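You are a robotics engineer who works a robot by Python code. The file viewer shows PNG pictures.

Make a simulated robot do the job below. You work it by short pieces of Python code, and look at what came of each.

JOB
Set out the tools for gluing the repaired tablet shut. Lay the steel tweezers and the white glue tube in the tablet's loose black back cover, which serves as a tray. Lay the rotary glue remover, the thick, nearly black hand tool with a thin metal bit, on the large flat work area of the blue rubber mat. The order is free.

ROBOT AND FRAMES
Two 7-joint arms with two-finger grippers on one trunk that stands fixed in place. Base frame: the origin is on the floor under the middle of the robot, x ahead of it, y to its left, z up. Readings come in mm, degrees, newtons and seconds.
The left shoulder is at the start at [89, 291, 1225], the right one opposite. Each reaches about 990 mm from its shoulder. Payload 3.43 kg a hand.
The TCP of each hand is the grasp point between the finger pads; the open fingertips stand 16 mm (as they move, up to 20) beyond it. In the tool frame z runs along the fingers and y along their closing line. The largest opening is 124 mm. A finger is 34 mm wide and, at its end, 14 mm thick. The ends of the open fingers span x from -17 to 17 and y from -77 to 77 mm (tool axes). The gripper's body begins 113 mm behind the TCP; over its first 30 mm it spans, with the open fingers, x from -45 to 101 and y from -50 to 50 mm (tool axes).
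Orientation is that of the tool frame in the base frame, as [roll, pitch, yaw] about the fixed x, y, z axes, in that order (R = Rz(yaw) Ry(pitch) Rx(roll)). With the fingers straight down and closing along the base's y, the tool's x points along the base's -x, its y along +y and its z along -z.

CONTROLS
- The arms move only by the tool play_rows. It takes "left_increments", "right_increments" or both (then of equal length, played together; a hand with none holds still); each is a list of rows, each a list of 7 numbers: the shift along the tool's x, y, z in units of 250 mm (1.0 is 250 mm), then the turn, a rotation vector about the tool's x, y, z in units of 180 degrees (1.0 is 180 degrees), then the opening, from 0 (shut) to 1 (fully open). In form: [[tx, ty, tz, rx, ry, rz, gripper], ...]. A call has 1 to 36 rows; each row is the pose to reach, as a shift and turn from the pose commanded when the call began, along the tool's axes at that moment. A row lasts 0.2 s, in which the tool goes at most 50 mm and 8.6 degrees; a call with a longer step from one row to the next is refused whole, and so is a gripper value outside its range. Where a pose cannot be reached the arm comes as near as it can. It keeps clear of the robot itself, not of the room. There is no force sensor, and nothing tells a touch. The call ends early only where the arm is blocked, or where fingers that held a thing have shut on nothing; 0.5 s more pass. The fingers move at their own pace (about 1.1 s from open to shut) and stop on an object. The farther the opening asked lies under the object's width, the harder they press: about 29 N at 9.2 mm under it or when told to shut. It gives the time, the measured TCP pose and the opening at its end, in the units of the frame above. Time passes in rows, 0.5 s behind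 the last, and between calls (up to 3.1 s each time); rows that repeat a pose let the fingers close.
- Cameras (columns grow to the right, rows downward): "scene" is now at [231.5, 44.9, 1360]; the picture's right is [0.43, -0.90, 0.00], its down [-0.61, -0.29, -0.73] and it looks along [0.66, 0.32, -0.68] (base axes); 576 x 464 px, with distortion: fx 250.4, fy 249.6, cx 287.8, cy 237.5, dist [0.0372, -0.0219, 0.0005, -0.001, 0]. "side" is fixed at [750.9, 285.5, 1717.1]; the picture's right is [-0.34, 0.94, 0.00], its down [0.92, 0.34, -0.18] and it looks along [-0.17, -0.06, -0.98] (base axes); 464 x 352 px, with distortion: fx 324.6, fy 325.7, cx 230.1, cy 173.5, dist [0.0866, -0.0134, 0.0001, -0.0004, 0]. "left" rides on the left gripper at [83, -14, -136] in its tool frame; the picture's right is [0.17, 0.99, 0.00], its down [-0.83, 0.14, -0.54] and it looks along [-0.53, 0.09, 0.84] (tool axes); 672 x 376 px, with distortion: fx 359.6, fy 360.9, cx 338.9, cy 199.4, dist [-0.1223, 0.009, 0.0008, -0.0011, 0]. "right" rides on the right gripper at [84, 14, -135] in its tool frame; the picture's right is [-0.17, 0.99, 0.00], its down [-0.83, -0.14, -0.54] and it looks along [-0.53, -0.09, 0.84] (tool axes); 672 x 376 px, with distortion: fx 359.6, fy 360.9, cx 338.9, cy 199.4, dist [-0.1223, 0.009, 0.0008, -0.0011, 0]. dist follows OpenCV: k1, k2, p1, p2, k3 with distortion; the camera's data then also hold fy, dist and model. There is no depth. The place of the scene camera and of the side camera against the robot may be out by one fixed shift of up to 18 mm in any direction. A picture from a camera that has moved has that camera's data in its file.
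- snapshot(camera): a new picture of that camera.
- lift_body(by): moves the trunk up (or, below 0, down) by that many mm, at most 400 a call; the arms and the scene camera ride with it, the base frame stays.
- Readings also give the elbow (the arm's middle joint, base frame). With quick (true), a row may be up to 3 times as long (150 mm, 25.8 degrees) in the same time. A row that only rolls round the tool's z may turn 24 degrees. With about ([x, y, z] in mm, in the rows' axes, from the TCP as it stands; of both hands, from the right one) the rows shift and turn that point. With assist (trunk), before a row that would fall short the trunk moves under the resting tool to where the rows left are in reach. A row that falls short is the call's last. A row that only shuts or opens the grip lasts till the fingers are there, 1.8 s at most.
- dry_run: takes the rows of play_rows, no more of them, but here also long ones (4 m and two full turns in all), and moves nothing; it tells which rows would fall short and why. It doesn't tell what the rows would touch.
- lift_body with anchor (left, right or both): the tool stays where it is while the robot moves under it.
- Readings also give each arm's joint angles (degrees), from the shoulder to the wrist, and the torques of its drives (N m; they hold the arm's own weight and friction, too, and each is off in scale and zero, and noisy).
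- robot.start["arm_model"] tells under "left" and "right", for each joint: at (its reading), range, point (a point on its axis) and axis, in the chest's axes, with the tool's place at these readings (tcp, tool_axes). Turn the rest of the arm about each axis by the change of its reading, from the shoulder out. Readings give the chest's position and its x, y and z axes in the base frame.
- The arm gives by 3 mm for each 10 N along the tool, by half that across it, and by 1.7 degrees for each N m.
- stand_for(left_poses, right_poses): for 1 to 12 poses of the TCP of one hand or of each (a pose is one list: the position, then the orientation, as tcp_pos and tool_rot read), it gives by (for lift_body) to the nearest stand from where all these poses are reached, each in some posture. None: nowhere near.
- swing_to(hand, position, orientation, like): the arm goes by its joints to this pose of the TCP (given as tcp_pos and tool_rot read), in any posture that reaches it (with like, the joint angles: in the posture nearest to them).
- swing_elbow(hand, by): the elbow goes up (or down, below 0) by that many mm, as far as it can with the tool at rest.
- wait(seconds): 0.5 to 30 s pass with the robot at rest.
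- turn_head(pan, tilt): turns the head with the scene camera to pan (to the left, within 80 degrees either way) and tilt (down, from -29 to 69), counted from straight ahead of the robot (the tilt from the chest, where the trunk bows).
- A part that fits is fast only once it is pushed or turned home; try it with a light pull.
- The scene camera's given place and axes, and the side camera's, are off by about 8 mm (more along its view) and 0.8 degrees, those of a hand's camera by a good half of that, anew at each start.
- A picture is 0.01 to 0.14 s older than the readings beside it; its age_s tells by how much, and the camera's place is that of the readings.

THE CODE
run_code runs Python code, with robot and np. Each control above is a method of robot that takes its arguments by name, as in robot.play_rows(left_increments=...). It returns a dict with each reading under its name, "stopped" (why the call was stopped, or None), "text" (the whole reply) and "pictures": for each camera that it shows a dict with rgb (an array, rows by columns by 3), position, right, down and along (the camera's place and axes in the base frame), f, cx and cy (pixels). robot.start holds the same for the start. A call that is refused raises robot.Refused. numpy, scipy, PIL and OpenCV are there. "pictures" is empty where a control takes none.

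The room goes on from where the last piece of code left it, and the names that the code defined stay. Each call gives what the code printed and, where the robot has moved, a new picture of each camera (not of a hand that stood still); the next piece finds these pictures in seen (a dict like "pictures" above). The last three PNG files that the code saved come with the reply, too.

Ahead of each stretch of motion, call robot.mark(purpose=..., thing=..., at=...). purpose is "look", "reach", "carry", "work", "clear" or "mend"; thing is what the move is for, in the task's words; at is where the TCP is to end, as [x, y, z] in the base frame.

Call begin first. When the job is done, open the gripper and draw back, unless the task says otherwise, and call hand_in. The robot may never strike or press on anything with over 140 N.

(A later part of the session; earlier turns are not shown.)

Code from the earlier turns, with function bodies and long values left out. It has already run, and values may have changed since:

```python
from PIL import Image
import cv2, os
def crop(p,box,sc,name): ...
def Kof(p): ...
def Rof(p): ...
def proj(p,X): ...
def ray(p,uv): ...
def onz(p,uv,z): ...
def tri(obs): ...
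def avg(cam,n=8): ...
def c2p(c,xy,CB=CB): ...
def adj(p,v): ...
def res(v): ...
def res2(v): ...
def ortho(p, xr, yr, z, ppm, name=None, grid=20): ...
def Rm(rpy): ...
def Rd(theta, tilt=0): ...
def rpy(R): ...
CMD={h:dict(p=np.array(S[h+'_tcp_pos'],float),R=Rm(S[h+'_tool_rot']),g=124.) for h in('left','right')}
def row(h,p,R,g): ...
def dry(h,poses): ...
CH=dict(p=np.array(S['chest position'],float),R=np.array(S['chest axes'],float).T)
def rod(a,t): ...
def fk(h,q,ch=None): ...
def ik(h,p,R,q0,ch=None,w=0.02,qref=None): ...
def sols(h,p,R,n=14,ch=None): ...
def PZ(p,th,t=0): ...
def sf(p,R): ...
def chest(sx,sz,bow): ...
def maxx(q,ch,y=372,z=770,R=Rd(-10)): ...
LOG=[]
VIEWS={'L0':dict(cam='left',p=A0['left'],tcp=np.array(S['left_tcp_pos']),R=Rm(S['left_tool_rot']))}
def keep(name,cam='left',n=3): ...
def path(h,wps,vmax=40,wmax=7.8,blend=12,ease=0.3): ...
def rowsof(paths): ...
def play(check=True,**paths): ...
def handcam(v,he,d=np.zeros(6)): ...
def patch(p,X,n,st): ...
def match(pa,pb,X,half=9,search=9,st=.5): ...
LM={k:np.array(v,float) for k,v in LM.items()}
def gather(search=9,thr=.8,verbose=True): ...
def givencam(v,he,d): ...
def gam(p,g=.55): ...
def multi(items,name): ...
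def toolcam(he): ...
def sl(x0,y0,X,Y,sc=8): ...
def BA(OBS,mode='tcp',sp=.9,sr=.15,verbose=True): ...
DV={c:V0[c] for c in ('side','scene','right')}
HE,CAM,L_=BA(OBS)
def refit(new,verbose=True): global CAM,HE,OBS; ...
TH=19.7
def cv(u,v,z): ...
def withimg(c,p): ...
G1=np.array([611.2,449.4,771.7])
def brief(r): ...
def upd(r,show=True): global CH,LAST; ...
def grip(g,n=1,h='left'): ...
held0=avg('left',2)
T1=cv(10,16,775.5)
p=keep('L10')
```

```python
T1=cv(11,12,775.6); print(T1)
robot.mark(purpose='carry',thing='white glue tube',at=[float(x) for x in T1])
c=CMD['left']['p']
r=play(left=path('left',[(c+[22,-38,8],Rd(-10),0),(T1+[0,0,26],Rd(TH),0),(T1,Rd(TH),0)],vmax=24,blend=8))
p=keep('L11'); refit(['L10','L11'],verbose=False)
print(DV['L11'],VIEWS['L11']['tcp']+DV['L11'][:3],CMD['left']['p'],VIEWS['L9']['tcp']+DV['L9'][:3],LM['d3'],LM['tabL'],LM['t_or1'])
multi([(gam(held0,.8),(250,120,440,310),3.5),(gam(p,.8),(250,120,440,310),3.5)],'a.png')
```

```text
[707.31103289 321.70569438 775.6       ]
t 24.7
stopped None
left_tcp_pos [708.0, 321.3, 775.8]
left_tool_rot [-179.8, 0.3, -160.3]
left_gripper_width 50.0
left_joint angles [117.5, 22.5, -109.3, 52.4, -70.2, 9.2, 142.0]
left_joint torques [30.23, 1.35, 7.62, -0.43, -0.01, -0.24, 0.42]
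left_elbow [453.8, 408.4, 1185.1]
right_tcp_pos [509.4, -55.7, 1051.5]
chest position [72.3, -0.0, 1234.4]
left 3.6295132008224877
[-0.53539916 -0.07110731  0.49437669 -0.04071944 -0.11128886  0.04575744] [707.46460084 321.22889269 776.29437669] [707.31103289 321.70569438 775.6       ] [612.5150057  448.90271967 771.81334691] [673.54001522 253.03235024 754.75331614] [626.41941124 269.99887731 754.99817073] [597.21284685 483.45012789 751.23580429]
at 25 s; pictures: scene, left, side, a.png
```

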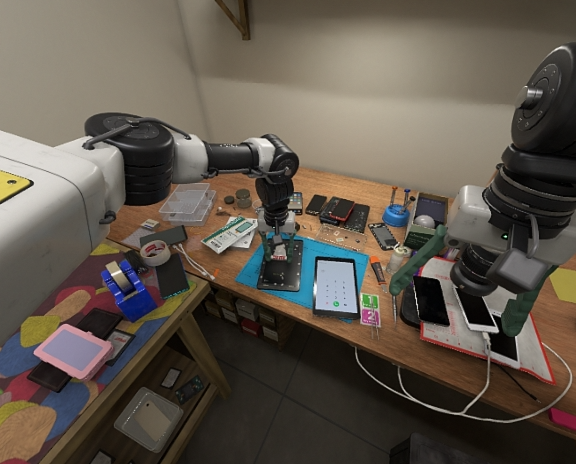

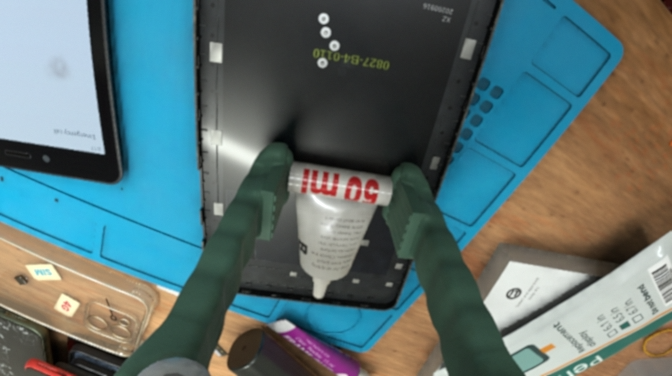

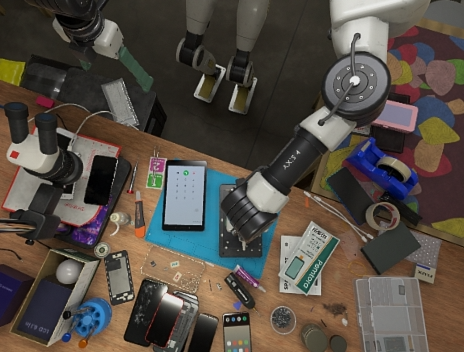

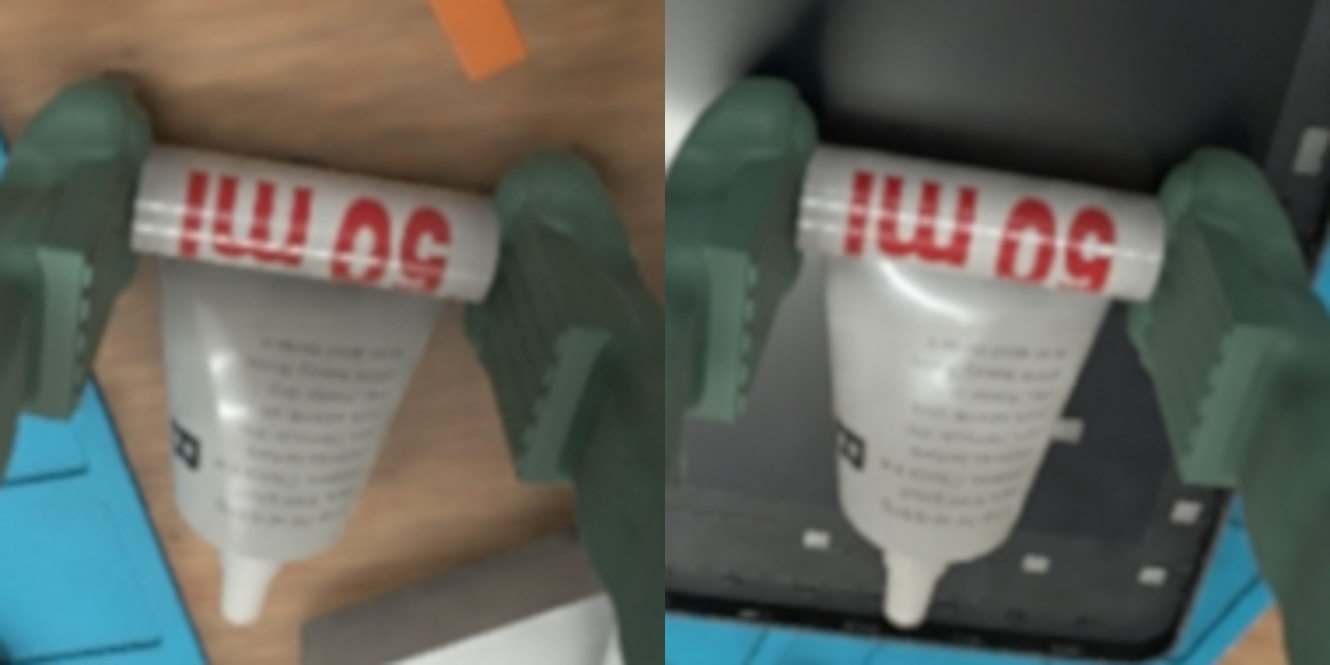

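```python
robot.mark(purpose='clear',thing='white glue tube',at=[float(x) for x in T1+[0,0,45]])
r=grip(57)
c=CMD['left']['p']
TW=np.array([650,19,771.5])
poses=[(c+[0,0,45],Rd(TH)),(np.r_[680,170,820],Rd(18)),(TW+[0,0,40],Rd(16)),(TW,Rd(16))]
dry('left',poses)
print(robot.dry_run(left_increments=[row('left',p_,R_,30) for p_,R_ in poses],right_increments=[row('right',(450,-150,1050),Rd(0),124)]+[row('right',(385,-245,1050),Rd(0),124)]*3)['text'])
q=np.array(LAST['left_joint angles'])
for p_,R_ in poses:
    q,e=ik('left',p_,R_,q,w=.01,qref=q); print(q.round(),round(e,1))
```

```text
t 25.4
stopped None
left_tcp_pos [707.3, 321.3, 775.2]
left_tool_rot [179.9, 0.0, -160.3]
left_gripper_width 56.2
left_joint angles [117.4, 22.1, -109.5, 51.5, -70.6, 9.8, 141.5]
left_joint torques [30.3, 0.7, 7.31, -0.74, -0.02, -0.23, 0.43]
left_elbow [452.1, 408.3, 1184.1]
right_tcp_pos [509.1, -55.2, 1051.6]
chest position [71.9, 0.4, 1234.4]
every row is in reach
every row is in reach
[ 122.   24. -108.   55.  -74.   10.  143.] 0.0
[ 121.   12. -104.   61.  -76.    6.  158.] 0.0
[ 119.   -6. -104.   51.  -77.    6.  164.] 0.0
[ 115.   -7. -107.   47.  -74.    6.  162.] 0.0
at 25 s; pictures: scene, left, side
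```

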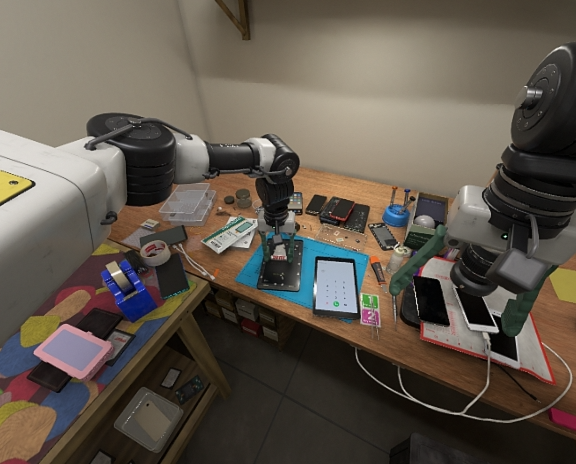

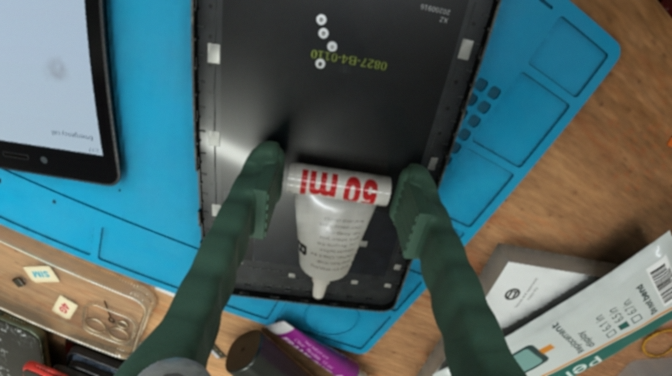

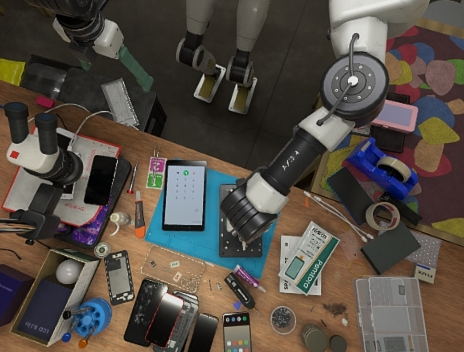

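```python
robot.mark(purpose='reach',thing='steel tweezers',at=[float(x) for x in TW])
c=CMD['left']['p']
pl=path('left',[(c+[0,0,44],Rd(TH),57),(np.r_[668,115,815],Rd(17),30)],vmax=36,blend=9)
pl=[(p_,R_,57 if p_[2]<800 else g_) for p_,R_,g_ in pl]
pr=path('right',[((400,-240,1050),Rd(0),124)],vmax=33)
print(len(pl),len(pr),[ (p_.round().tolist(),round(g_)) for p_,R_,g_ in pl])
r=play(left=pl,right=pr)
p=keep('L12'); refit(['L12'])
crop(p,(0,20,280,300),4.5,'a.png')
sd12=avg('side',3); crop(sd12,(130,130,330,330),5,'b.png')
```

```text
11 10 [([707.0, 322.0, 781.0], 57), ([707.0, 322.0, 796.0], 57), ([707.0, 318.0, 816.0], 57), ([701.0, 288.0, 819.0], 53), ([695.0, 256.0, 818.0], 48), ([689.0, 224.0, 817.0], 44), ([682.0, 191.0, 817.0], 40), ([676.0, 159.0, 816.0], 36), ([672.0, 135.0, 815.0], 33), ([669.0, 120.0, 815.0], 31), ([668.0, 115.0, 815.0], 30)]
t 27.8
stopped None
left_tcp_pos [667.4, 113.7, 814.2]
left_tool_rot [179.9, 0.1, -163.1]
left_gripper_width 30.1
left_joint angles [119.7, 6.3, -104.7, 59.4, -76.1, 5.5, 161.1]
left_joint torques [29.72, 0.52, 8.76, 0.38, 0.02, -0.34, 0.41]
left_elbow [474.4, 302.2, 1204.2]
right_tcp_pos [399.2, -240.3, 1048.6]
chest position [70.9, -0.4, 1236.4]
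left 2.456263081736218
tcp cost 412.8 n 672 HE [ 5.29 -1.29 -5.82 -0.09  0.13 -0.06] [0.5  0.37 0.76 0.06 0.07 0.1 ]
   L0 [-0.27 -0.51  0.6   0.07  0.04 -0.  ] 33
   L1 [-0.85  0.25 -1.08 -0.07  0.02  0.03] 25
   L2 [ 0.15  0.85  0.52  0.09 -0.07 -0.01] 30
   side [ 5.46  6.15 -8.04  0.21  0.43  0.06] 38
   scene [ 10.83  10.37 -10.68   0.84   0.61  -0.08] 38
   right [-3.39 -0.05 -6.9   0.3   0.24  0.38] 29
   L3 [ 1.42  0.19  0.45  0.08  0.05 -0.02] 24
   L4 [ 0.03 -1.7   0.69 -0.12 -0.14 -0.09] 12
   L5 [ 0.53 -0.05  1.16 -0.02  0.11  0.05] 27
   L6 [-0.04 -0.47 -0.24  0.06  0.09  0.16] 23
   L7 [-0.21  0.73 -0.82  0.02 -0.03 -0.13] 23
   L8 [ 0.05  0.4  -0.47  0.01 -0.03 -0.12] 21
   L9 [ 0.41 -0.12 -0.22  0.02  0.04 -0.04] 18
   L10 [-0.9  -0.03 -1.   -0.03 -0.18  0.05] 23
   L11 [-0.62 -0.32  0.19 -0.03 -0.13  0.04] 10
   L12 [ 0.56  0.68  1.13 -0.03  0.11  0.05] 13
  table 751.0 cover 754.41 sd [0.6 0.5 0.9] csq [713.8 323.4 754.2]
side 0.5385840730882748
at 28 s; pictures: scene, right, left, side, a.png, b.png
```

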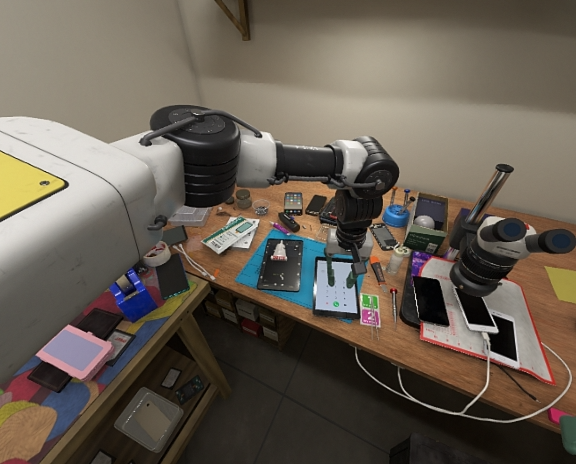

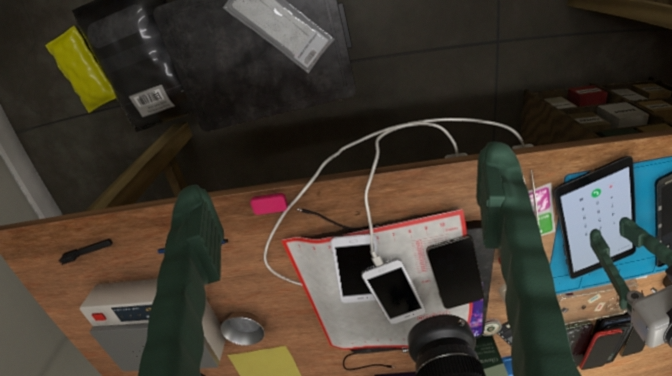

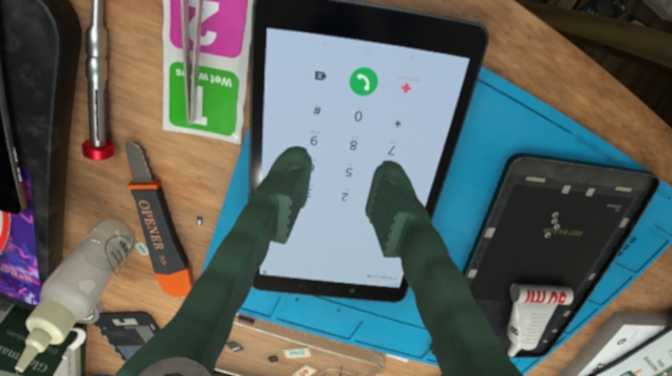

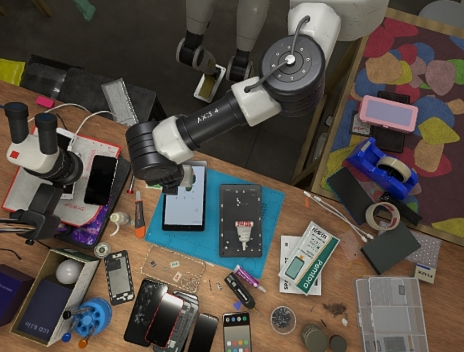

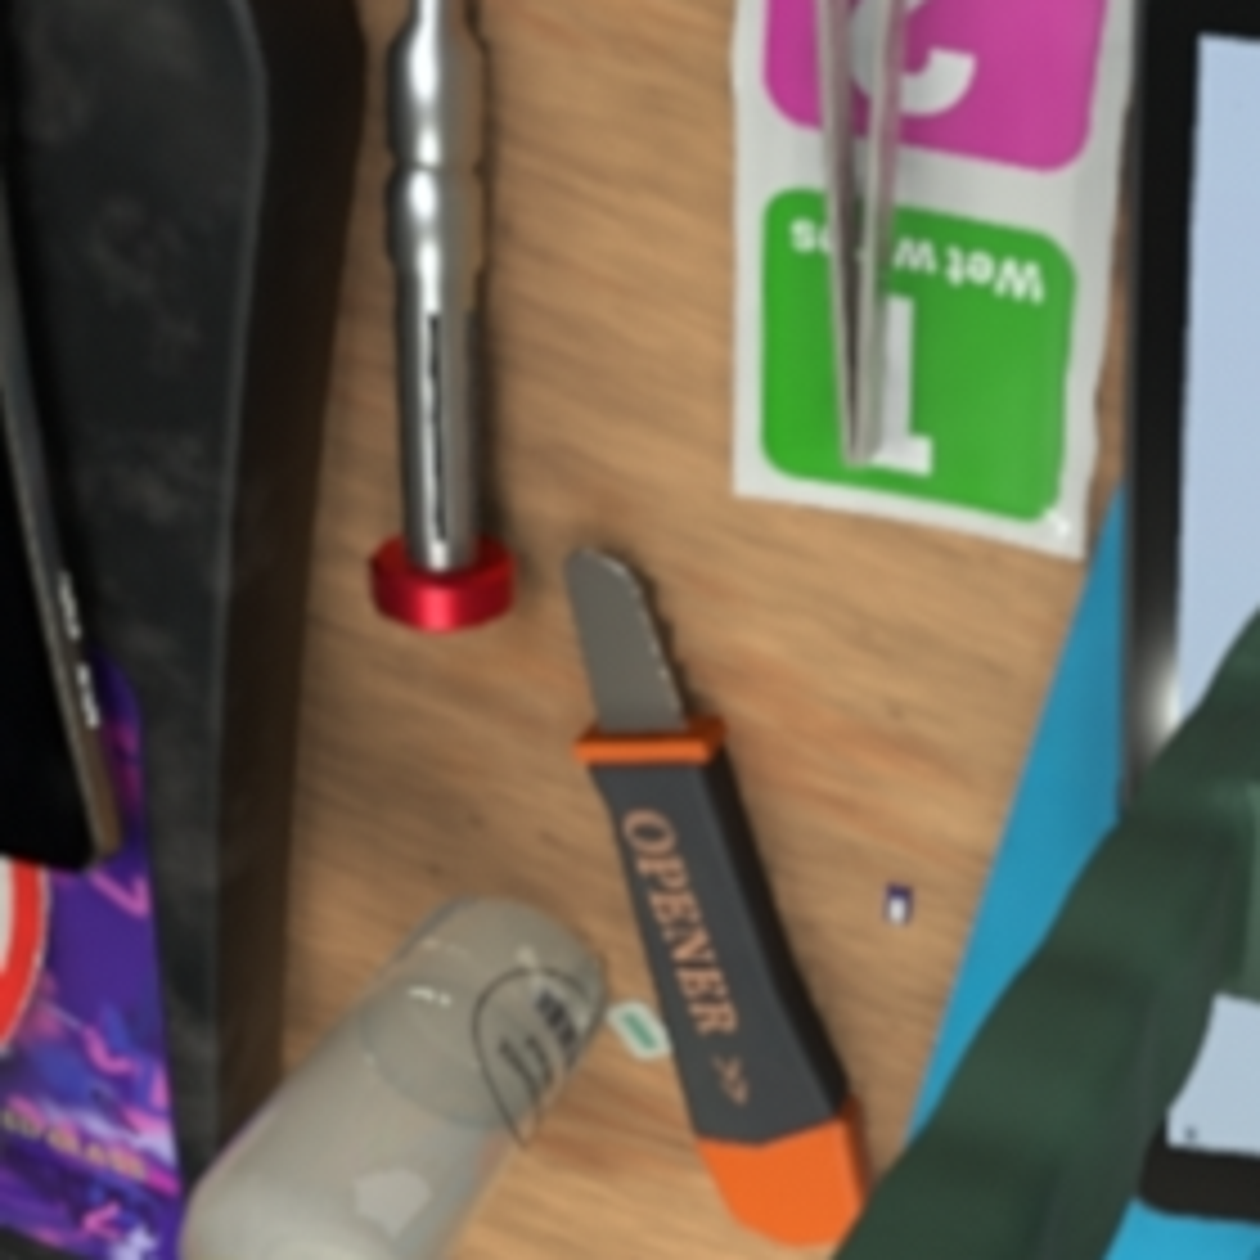

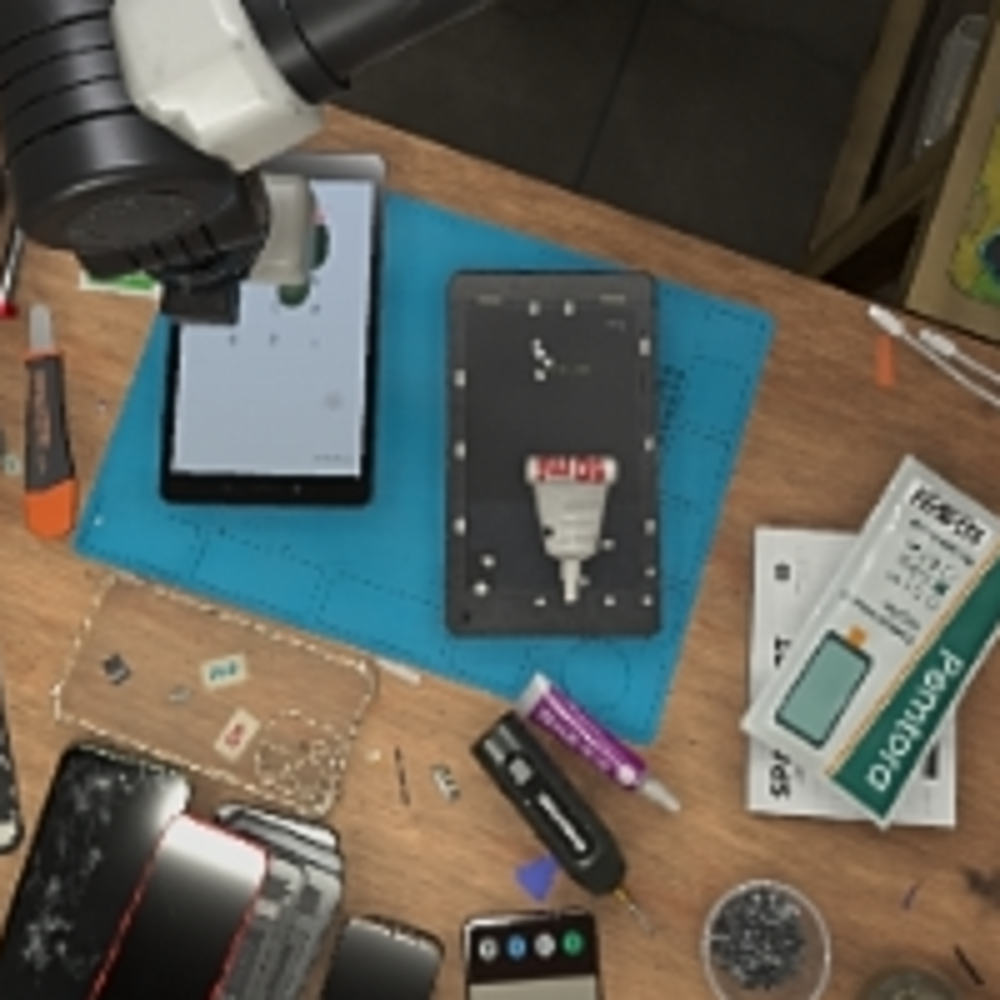

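```python
zz=758
ims=[ortho(CAM[k],(570,720),(-35,70),zz,6,grid=10) for k in ('L12','right')]
Image.fromarray(np.hstack(ims)).save('a.png')
rr=avg('right',2); crop(rr,(0,170,330,376),3.5,'b.png')
```

```text
right 3.854192391717325
at 28 s; pictures: a.png, b.png
```

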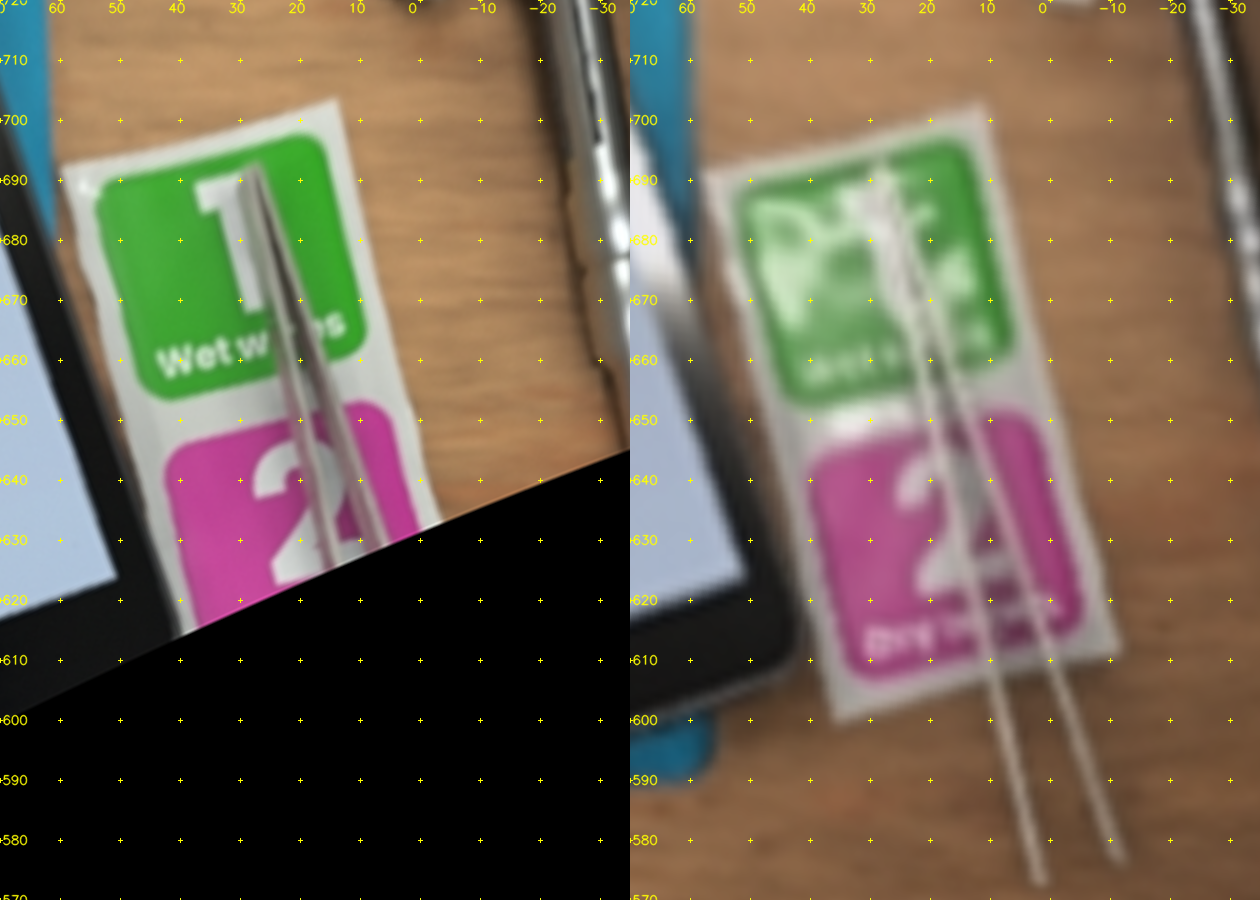

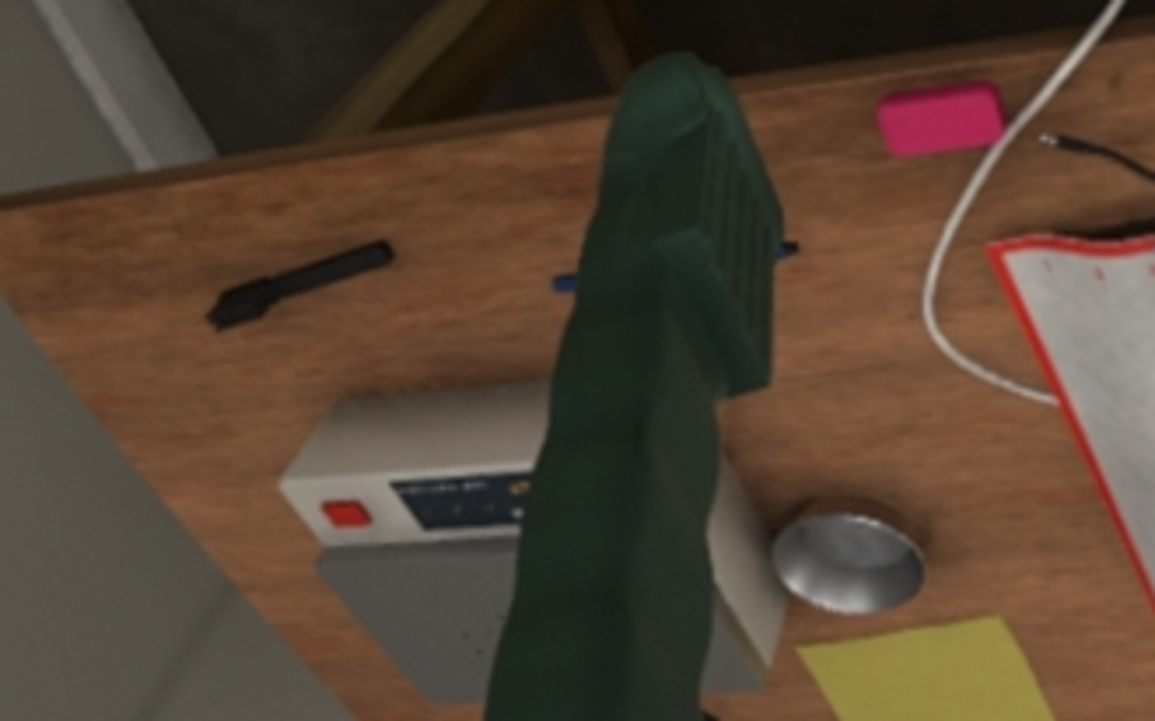

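```python
TW=np.array([648,15.3,774.])
r=play(left=path('left',[(TW+[0,0,26],Rd(15.4),22)],vmax=34))
p=keep('L13')
for n,X in [('sa1',(690,35,753)),('sa2',(659,40,753)),('sa3',(641,25,753)),('sa4',(666,14,753)),('sa5',(651,6,753)),('sa6',(696,18,753)),('sa7',(625,23,753)),('sa8',(645,41,753)),('t_bit',(767,51,751.5))]: LM[n]=np.array(X,float)
for n,uv in [('kb1',(320,76)),('kb2',(317,111)),('kb3',(358,116)),('kb4',(398,124)),('kb5',(353,145))]: LM[n]=onz(CAM['L12'],uv,760)
refit(['L13'])
print({k:v.round(1).tolist() for k,v in LM.items() if k[:2] in('sa','kb','t_')})
Image.fromarray(np.hstack([ortho(CAM[k],(580,705),(-20,50),758,9,grid=10) for k in ('L12','L13')])).save('a.png')
crop(gam(p,.8),(250,0,440,260),4.5,'b.png')
```

```text
t 29.2
stopped None
left_tcp_pos [648.3, 14.2, 801.2]
left_tool_rot [179.9, 0.0, -164.3]
left_gripper_width 22.0
left_joint angles [117.2, -7.2, -104.2, 48.5, -77.0, 5.4, 162.5]
left_joint torques [28.87, -0.86, 7.48, 0.72, 0.1, -0.29, 0.45]
left_elbow [463.1, 212.6, 1186.3]
right_tcp_pos [399.2, -240.2, 1048.7]
chest position [70.8, -0.3, 1236.4]
left 1.025785669814871
tcp cost 496.6 n 793 HE [ 5.33 -1.29 -5.87 -0.1   0.1  -0.09] [0.49 0.37 0.76 0.06 0.07 0.08]
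   L0 [-0.31 -0.55  0.68  0.06  0.06 -0.01] 41
   L1 [-0.95  0.26 -1.14 -0.07  0.01  0.02] 32
   L2 [ 0.15  0.88  0.5   0.08 -0.07 -0.02] 30
   side [ 5.13  6.98 -7.65  0.17  0.39  0.1 ] 50
   scene [ 11.71   9.26 -10.22   0.89   0.66  -0.02] 51
   right [-3.24 -0.19 -6.89  0.3   0.22  0.41] 38
   L3 [ 1.44  0.17  0.34  0.05  0.02 -0.03] 24
   L4 [ 0.13 -1.74  0.7  -0.14 -0.15 -0.09] 12
   L5 [ 0.53 -0.05  1.14 -0.03  0.11  0.05] 27
   L6 [-0.03 -0.45 -0.24  0.06  0.11  0.16] 23
   L7 [-0.2   0.73 -0.85  0.   -0.03 -0.13] 23
   L8 [ 0.06  0.41 -0.5  -0.01 -0.03 -0.13] 21
   L9 [ 0.42 -0.13 -0.25  0.01  0.05 -0.05] 18
   L10 [-0.9  -0.03 -1.04 -0.04 -0.17  0.05] 23
   L11 [-0.51 -0.39  0.19 -0.05 -0.13  0.05] 10
   L12 [0.66 0.44 0.95 0.06 0.03 0.07] 26
   L13 [-0.28  0.34  0.44  0.06  0.13  0.05] 19
  table 751.11 cover 754.49 sd [0.5 0.5 0.9] csq [713.9 323.4 754.3]
{'t_or1': [597.3, 483.6, 750.8], 't_or2': [571.4, 463.8, 751.6], 't_pick': [925.5, 371.1, 751.0], 't_stick': [897.5, 290.7, 750.9], 't_sNR': [618.0, -11.9, 751.2], 't_sFR': [710.4, 12.2, 751.3], 't_ring': [655.2, 600.3, 751.4], 't_tri': [672.7, 639.8, 750.8], 't_pur': [856.5, 572.9, 751.0], 't_blk': [871.3, 604.1, 750.7], 't_yel': [604.6, 588.0, 751.5], 't_dirt': [821.9, 636.9, 750.7], 't_knot': [606.0, 419.1, 751.8], 'sa1': [691.1, 33.3, 751.5], 'sa2': [659.2, 39.9, 753.0], 'sa3': [641.7, 25.3, 752.0], 'sa4': [667.8, 14.6, 751.3], 'sa5': [651.5, 6.0, 752.8], 'sa6': [697.2, 17.4, 751.1], 'sa7': [625.8, 23.3, 752.2], 'sa8': [645.6, 40.8, 751.4], 't_bit': [767.9, 50.9, 750.8], 'kb1': [634.4, 85.7, 759.7], 'kb2': [653.0, 92.6, 759.7], 'kb3': [645.5, 115.7, 759.6], 'kb4': [639.1, 137.7, 759.6], 'kb5': [662.4, 120.6, 759.7]}
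at 29 s; pictures: scene, left, side, a.png, b.png
```

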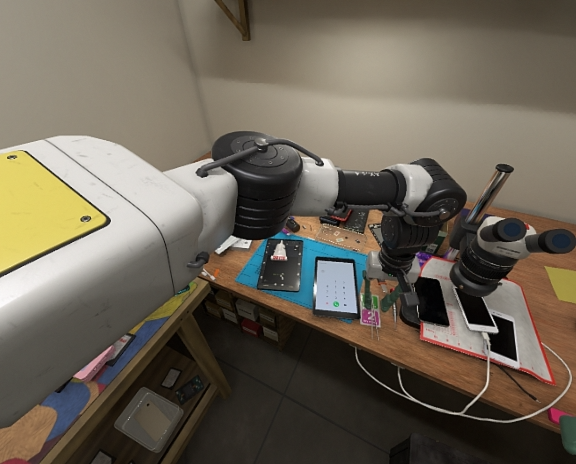

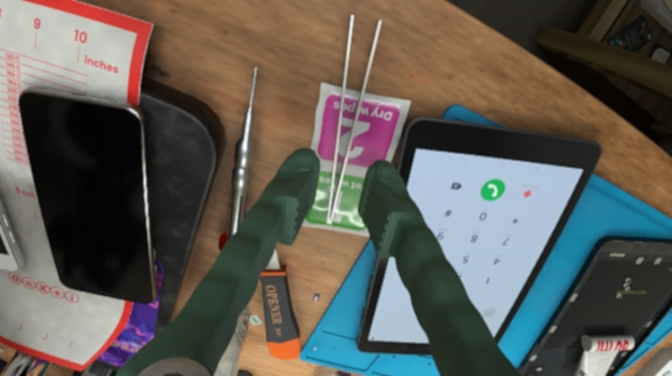

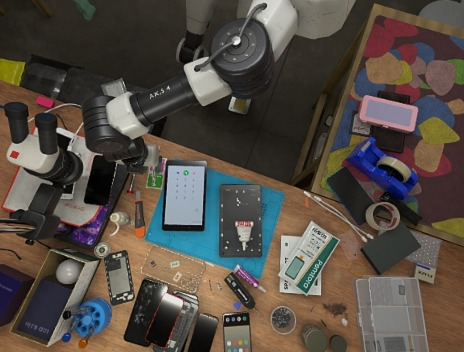

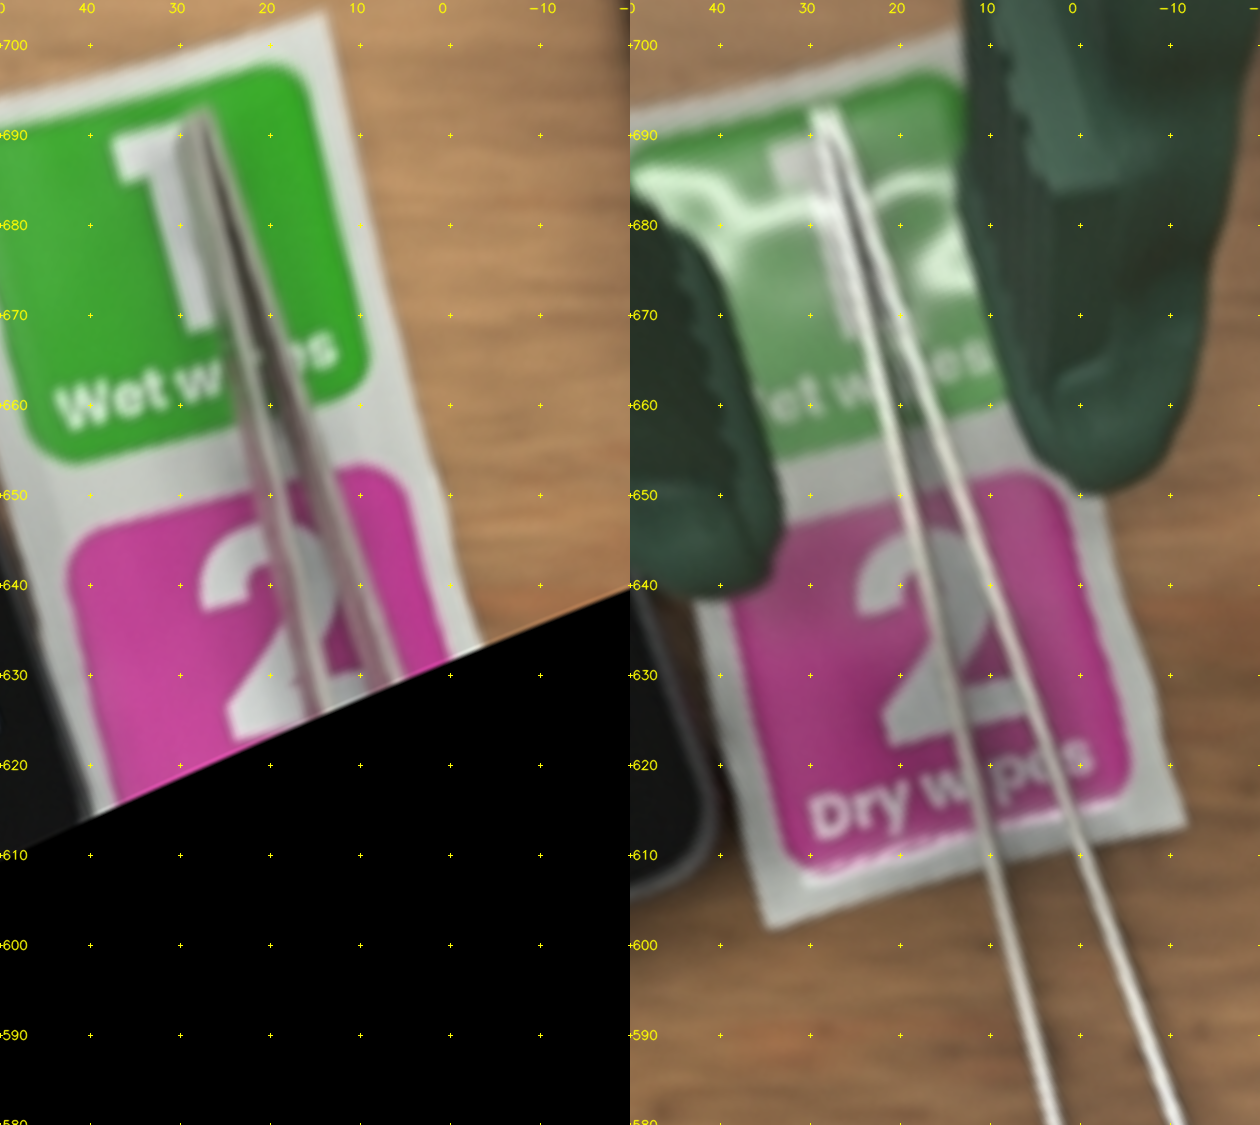

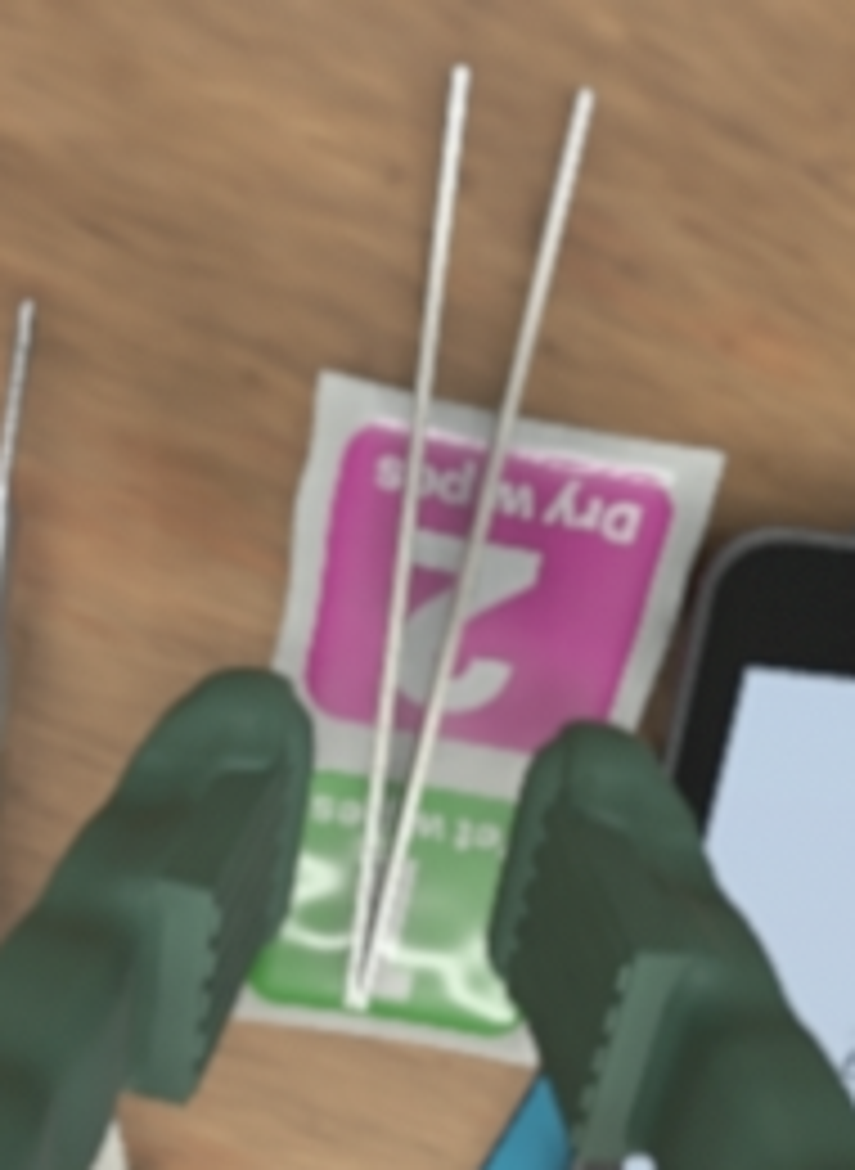

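```python
th=np.radians(15.4); a_=np.array([np.cos(th),np.sin(th),0]); n_=np.array([-np.sin(th),np.cos(th),0]); E=np.array([692.5,28.3,758])
def strip(cam,z=758,ppm=25,pa=8):
    s_=np.arange(-5,125,1/pa); t_=np.arange(11,-11,-1/ppm)
    X=E[None,None]-s_[:,None,None]*a_+t_[None,:,None]*n_; X[...,2]=z
    uv=proj(cam,X.reshape(-1,3)).astype(np.float32)
    im=cv2.remap(cam['rgb'],uv[:,0].reshape(X.shape[:2]),uv[:,1].reshape(X.shape[:2]),cv2.INTER_CUBIC).copy()
    for s0 in range(0,125,20):
        for t0 in range(-10,11,1): cv2.circle(im,(int((11-t0)*ppm),int((s0+5)*pa)),3 if t0%5==0 else 1,(255,255,0),-1)
    return im
Image.fromarray(np.hstack([strip(CAM['L12']),strip(CAM['L13'])])).save('a.png')
Image.fromarray(np.hstack([strip(CAM['L1']),strip(CAM['L0']),strip(CAM['side'])])).save('b.png')
for k in('L12','L13','L1','L0','side'):
    d=CAM[k]['position']-E; print(k,(d@n_)/d[2])
```

```text
L12 0.3584105705191446
L13 -0.09585980456356097
L1 1.9726791271038726
L0 1.1331615478973378
side 0.24995645798556887
at 29 s; pictures: a.png, b.png
```

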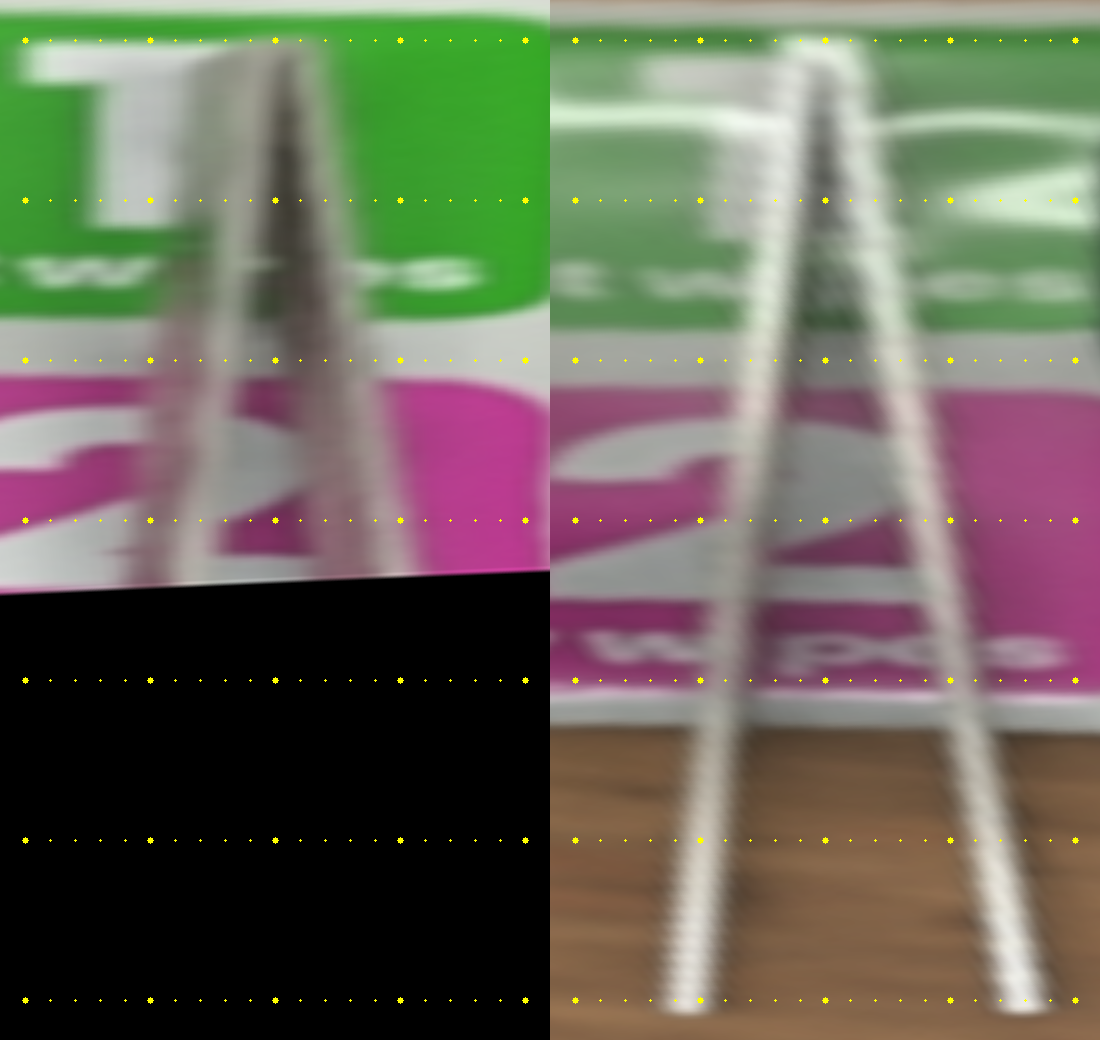

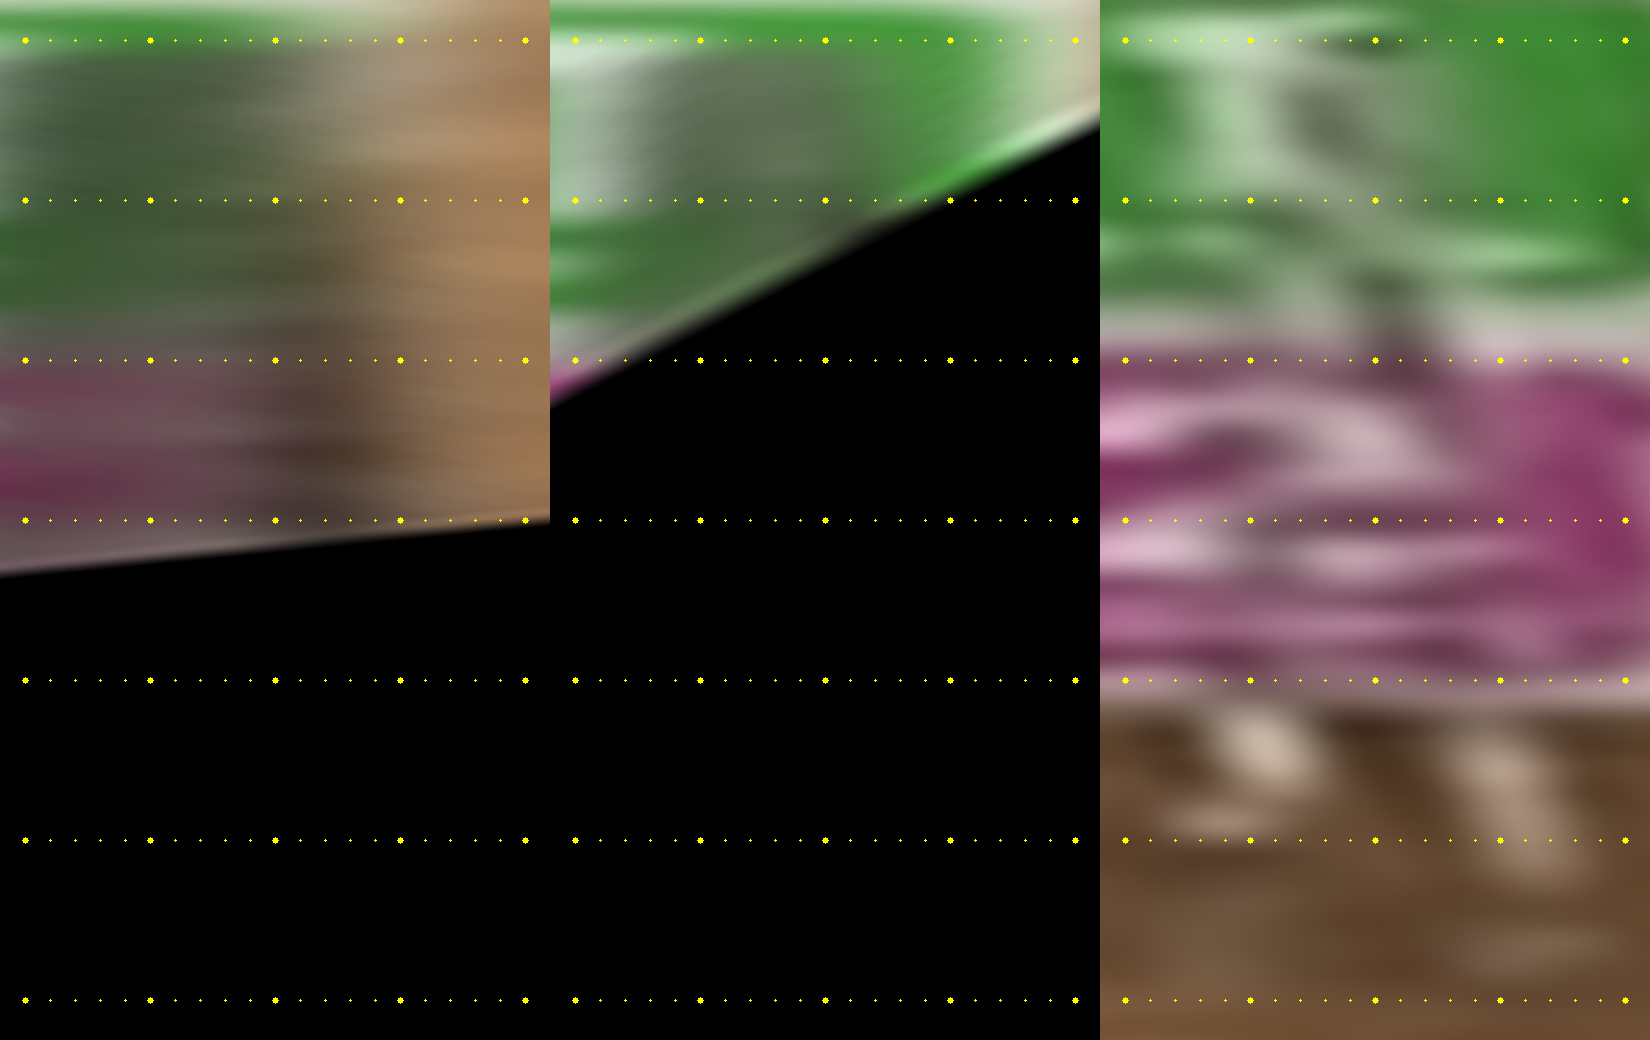

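```python
TW=np.array([651.1,17.1,769.2])
robot.mark(purpose='reach',thing='steel tweezers',at=[float(x) for x in TW])
pl=path('left',[(TW+[0,0,13],Rd(15.9),16),(TW,Rd(15.9),16)],vmax=11,blend=3)
pl=[(a,b,16) for a,b,_ in pl]
r=play(left=pl)
p=keep('L14'); refit(['L14'],verbose=False)
print(DV['L14'],VIEWS['L14']['tcp']+DV['L14'][:3],CMD['left']['p'],LM['t_sNR'])
crop(gam(p,.8),(250,0,440,280),4.2,'b.png')
```

```text
t 30.5
stopped None
left_tcp_pos [650.7, 14.7, 770.8]
left_tool_rot [179.9, 0.0, -164.4]
left_gripper_width 15.9
left_joint angles [113.4, -8.5, -103.3, 42.7, -75.9, 3.0, 158.2]
left_joint torques [26.92, -0.48, 7.06, 0.56, 0.02, -0.19, 0.46]
left_elbow [460.0, 204.9, 1161.4]
right_tcp_pos [399.2, -240.3, 1048.6]
chest position [72.1, -1.8, 1236.2]
left 3.5271547862299935
[ 0.47870872  1.06675314 -0.53983267 -0.07723415  0.16069382  0.03266879] [651.17870872  15.76675314 770.26016733] [651.1  17.1 769.2] [618.03759695 -12.18375889 751.12860254]
at 31 s; pictures: scene, left, side, b.png
```

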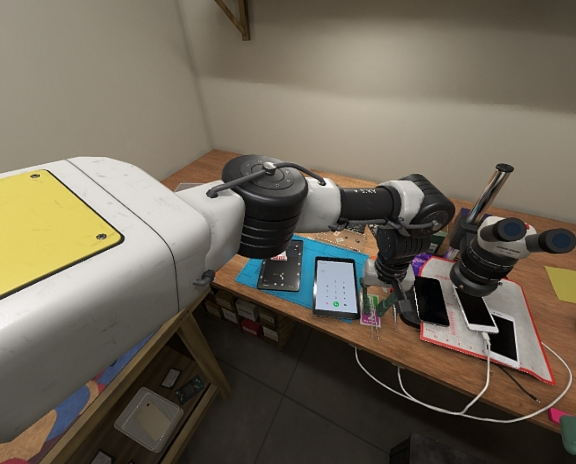

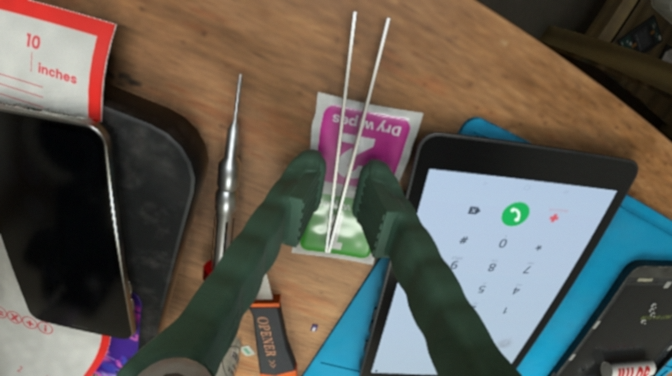

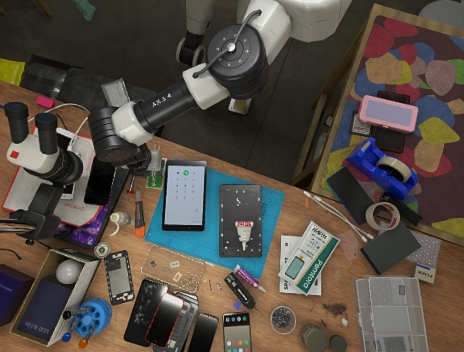

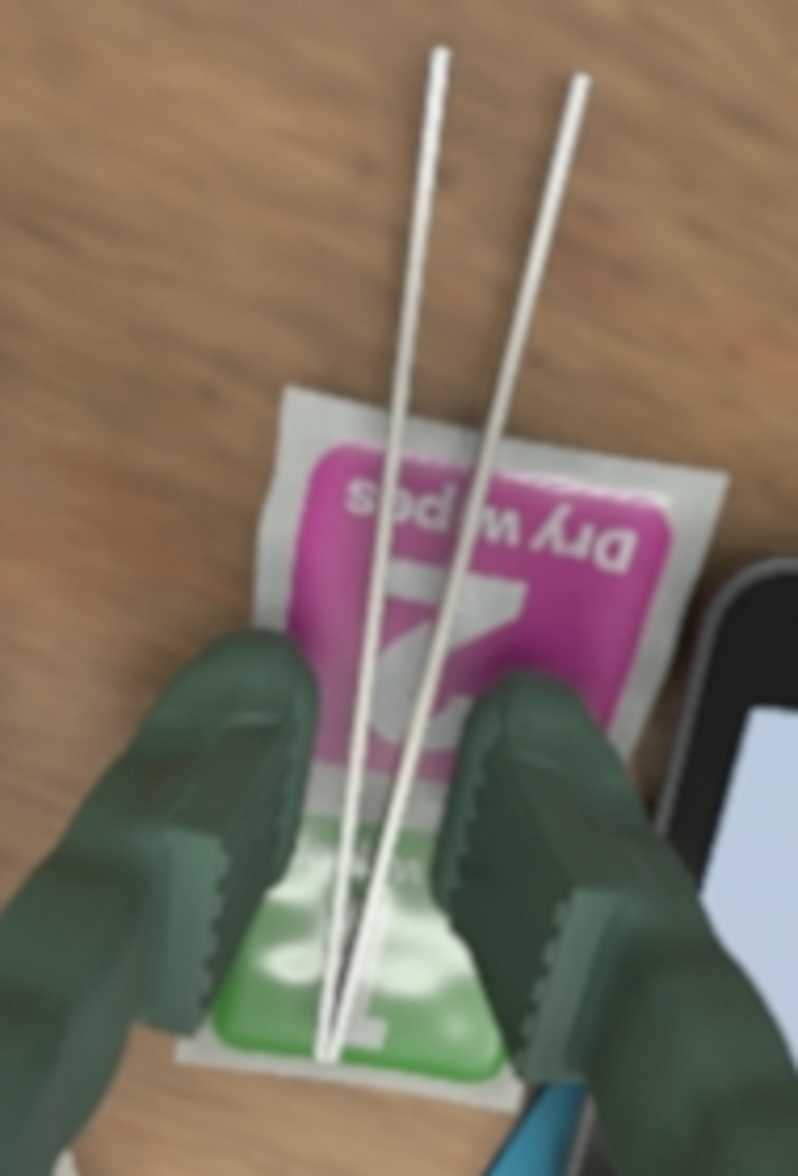

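```python
c=CMD['left']
r=play(check=False,left=[(TW+[0,0.3,-.7],c['R'],0)]*4)
held0=keep('L15'); refit(['L15'],verbose=False)
print(DV['L15'],VIEWS['L15']['tcp']+DV['L15'][:3],CMD['left']['p'])
multi([(gam(p,.8),(270,0,430,280),4),(gam(held0,.8),(270,0,430,280),4)],'a.png')
```

```text
t 32.1
stopped None
left_tcp_pos [652.7, 16.1, 771.2]
left_tool_rot [180.0, -0.1, -163.9]
left_gripper_width 0.0
left_joint angles [113.4, -8.5, -103.1, 42.6, -75.9, 2.9, 158.6]
left_joint torques [27.01, -0.33, 6.28, 0.05, -0.37, -0.33, 0.42]
left_elbow [460.0, 204.9, 1161.4]
right_tcp_pos [399.1, -240.4, 1048.6]
chest position [72.0, -1.8, 1236.2]
left 1.6130244033141772
[-0.46319247 -0.36610433 -0.42688543 -0.07387089 -0.02596221  0.07463138] [652.23680753  15.73389567 770.77311457] [651.1  17.4 768.5]
at 32 s; pictures: scene, left, side, a.png
```

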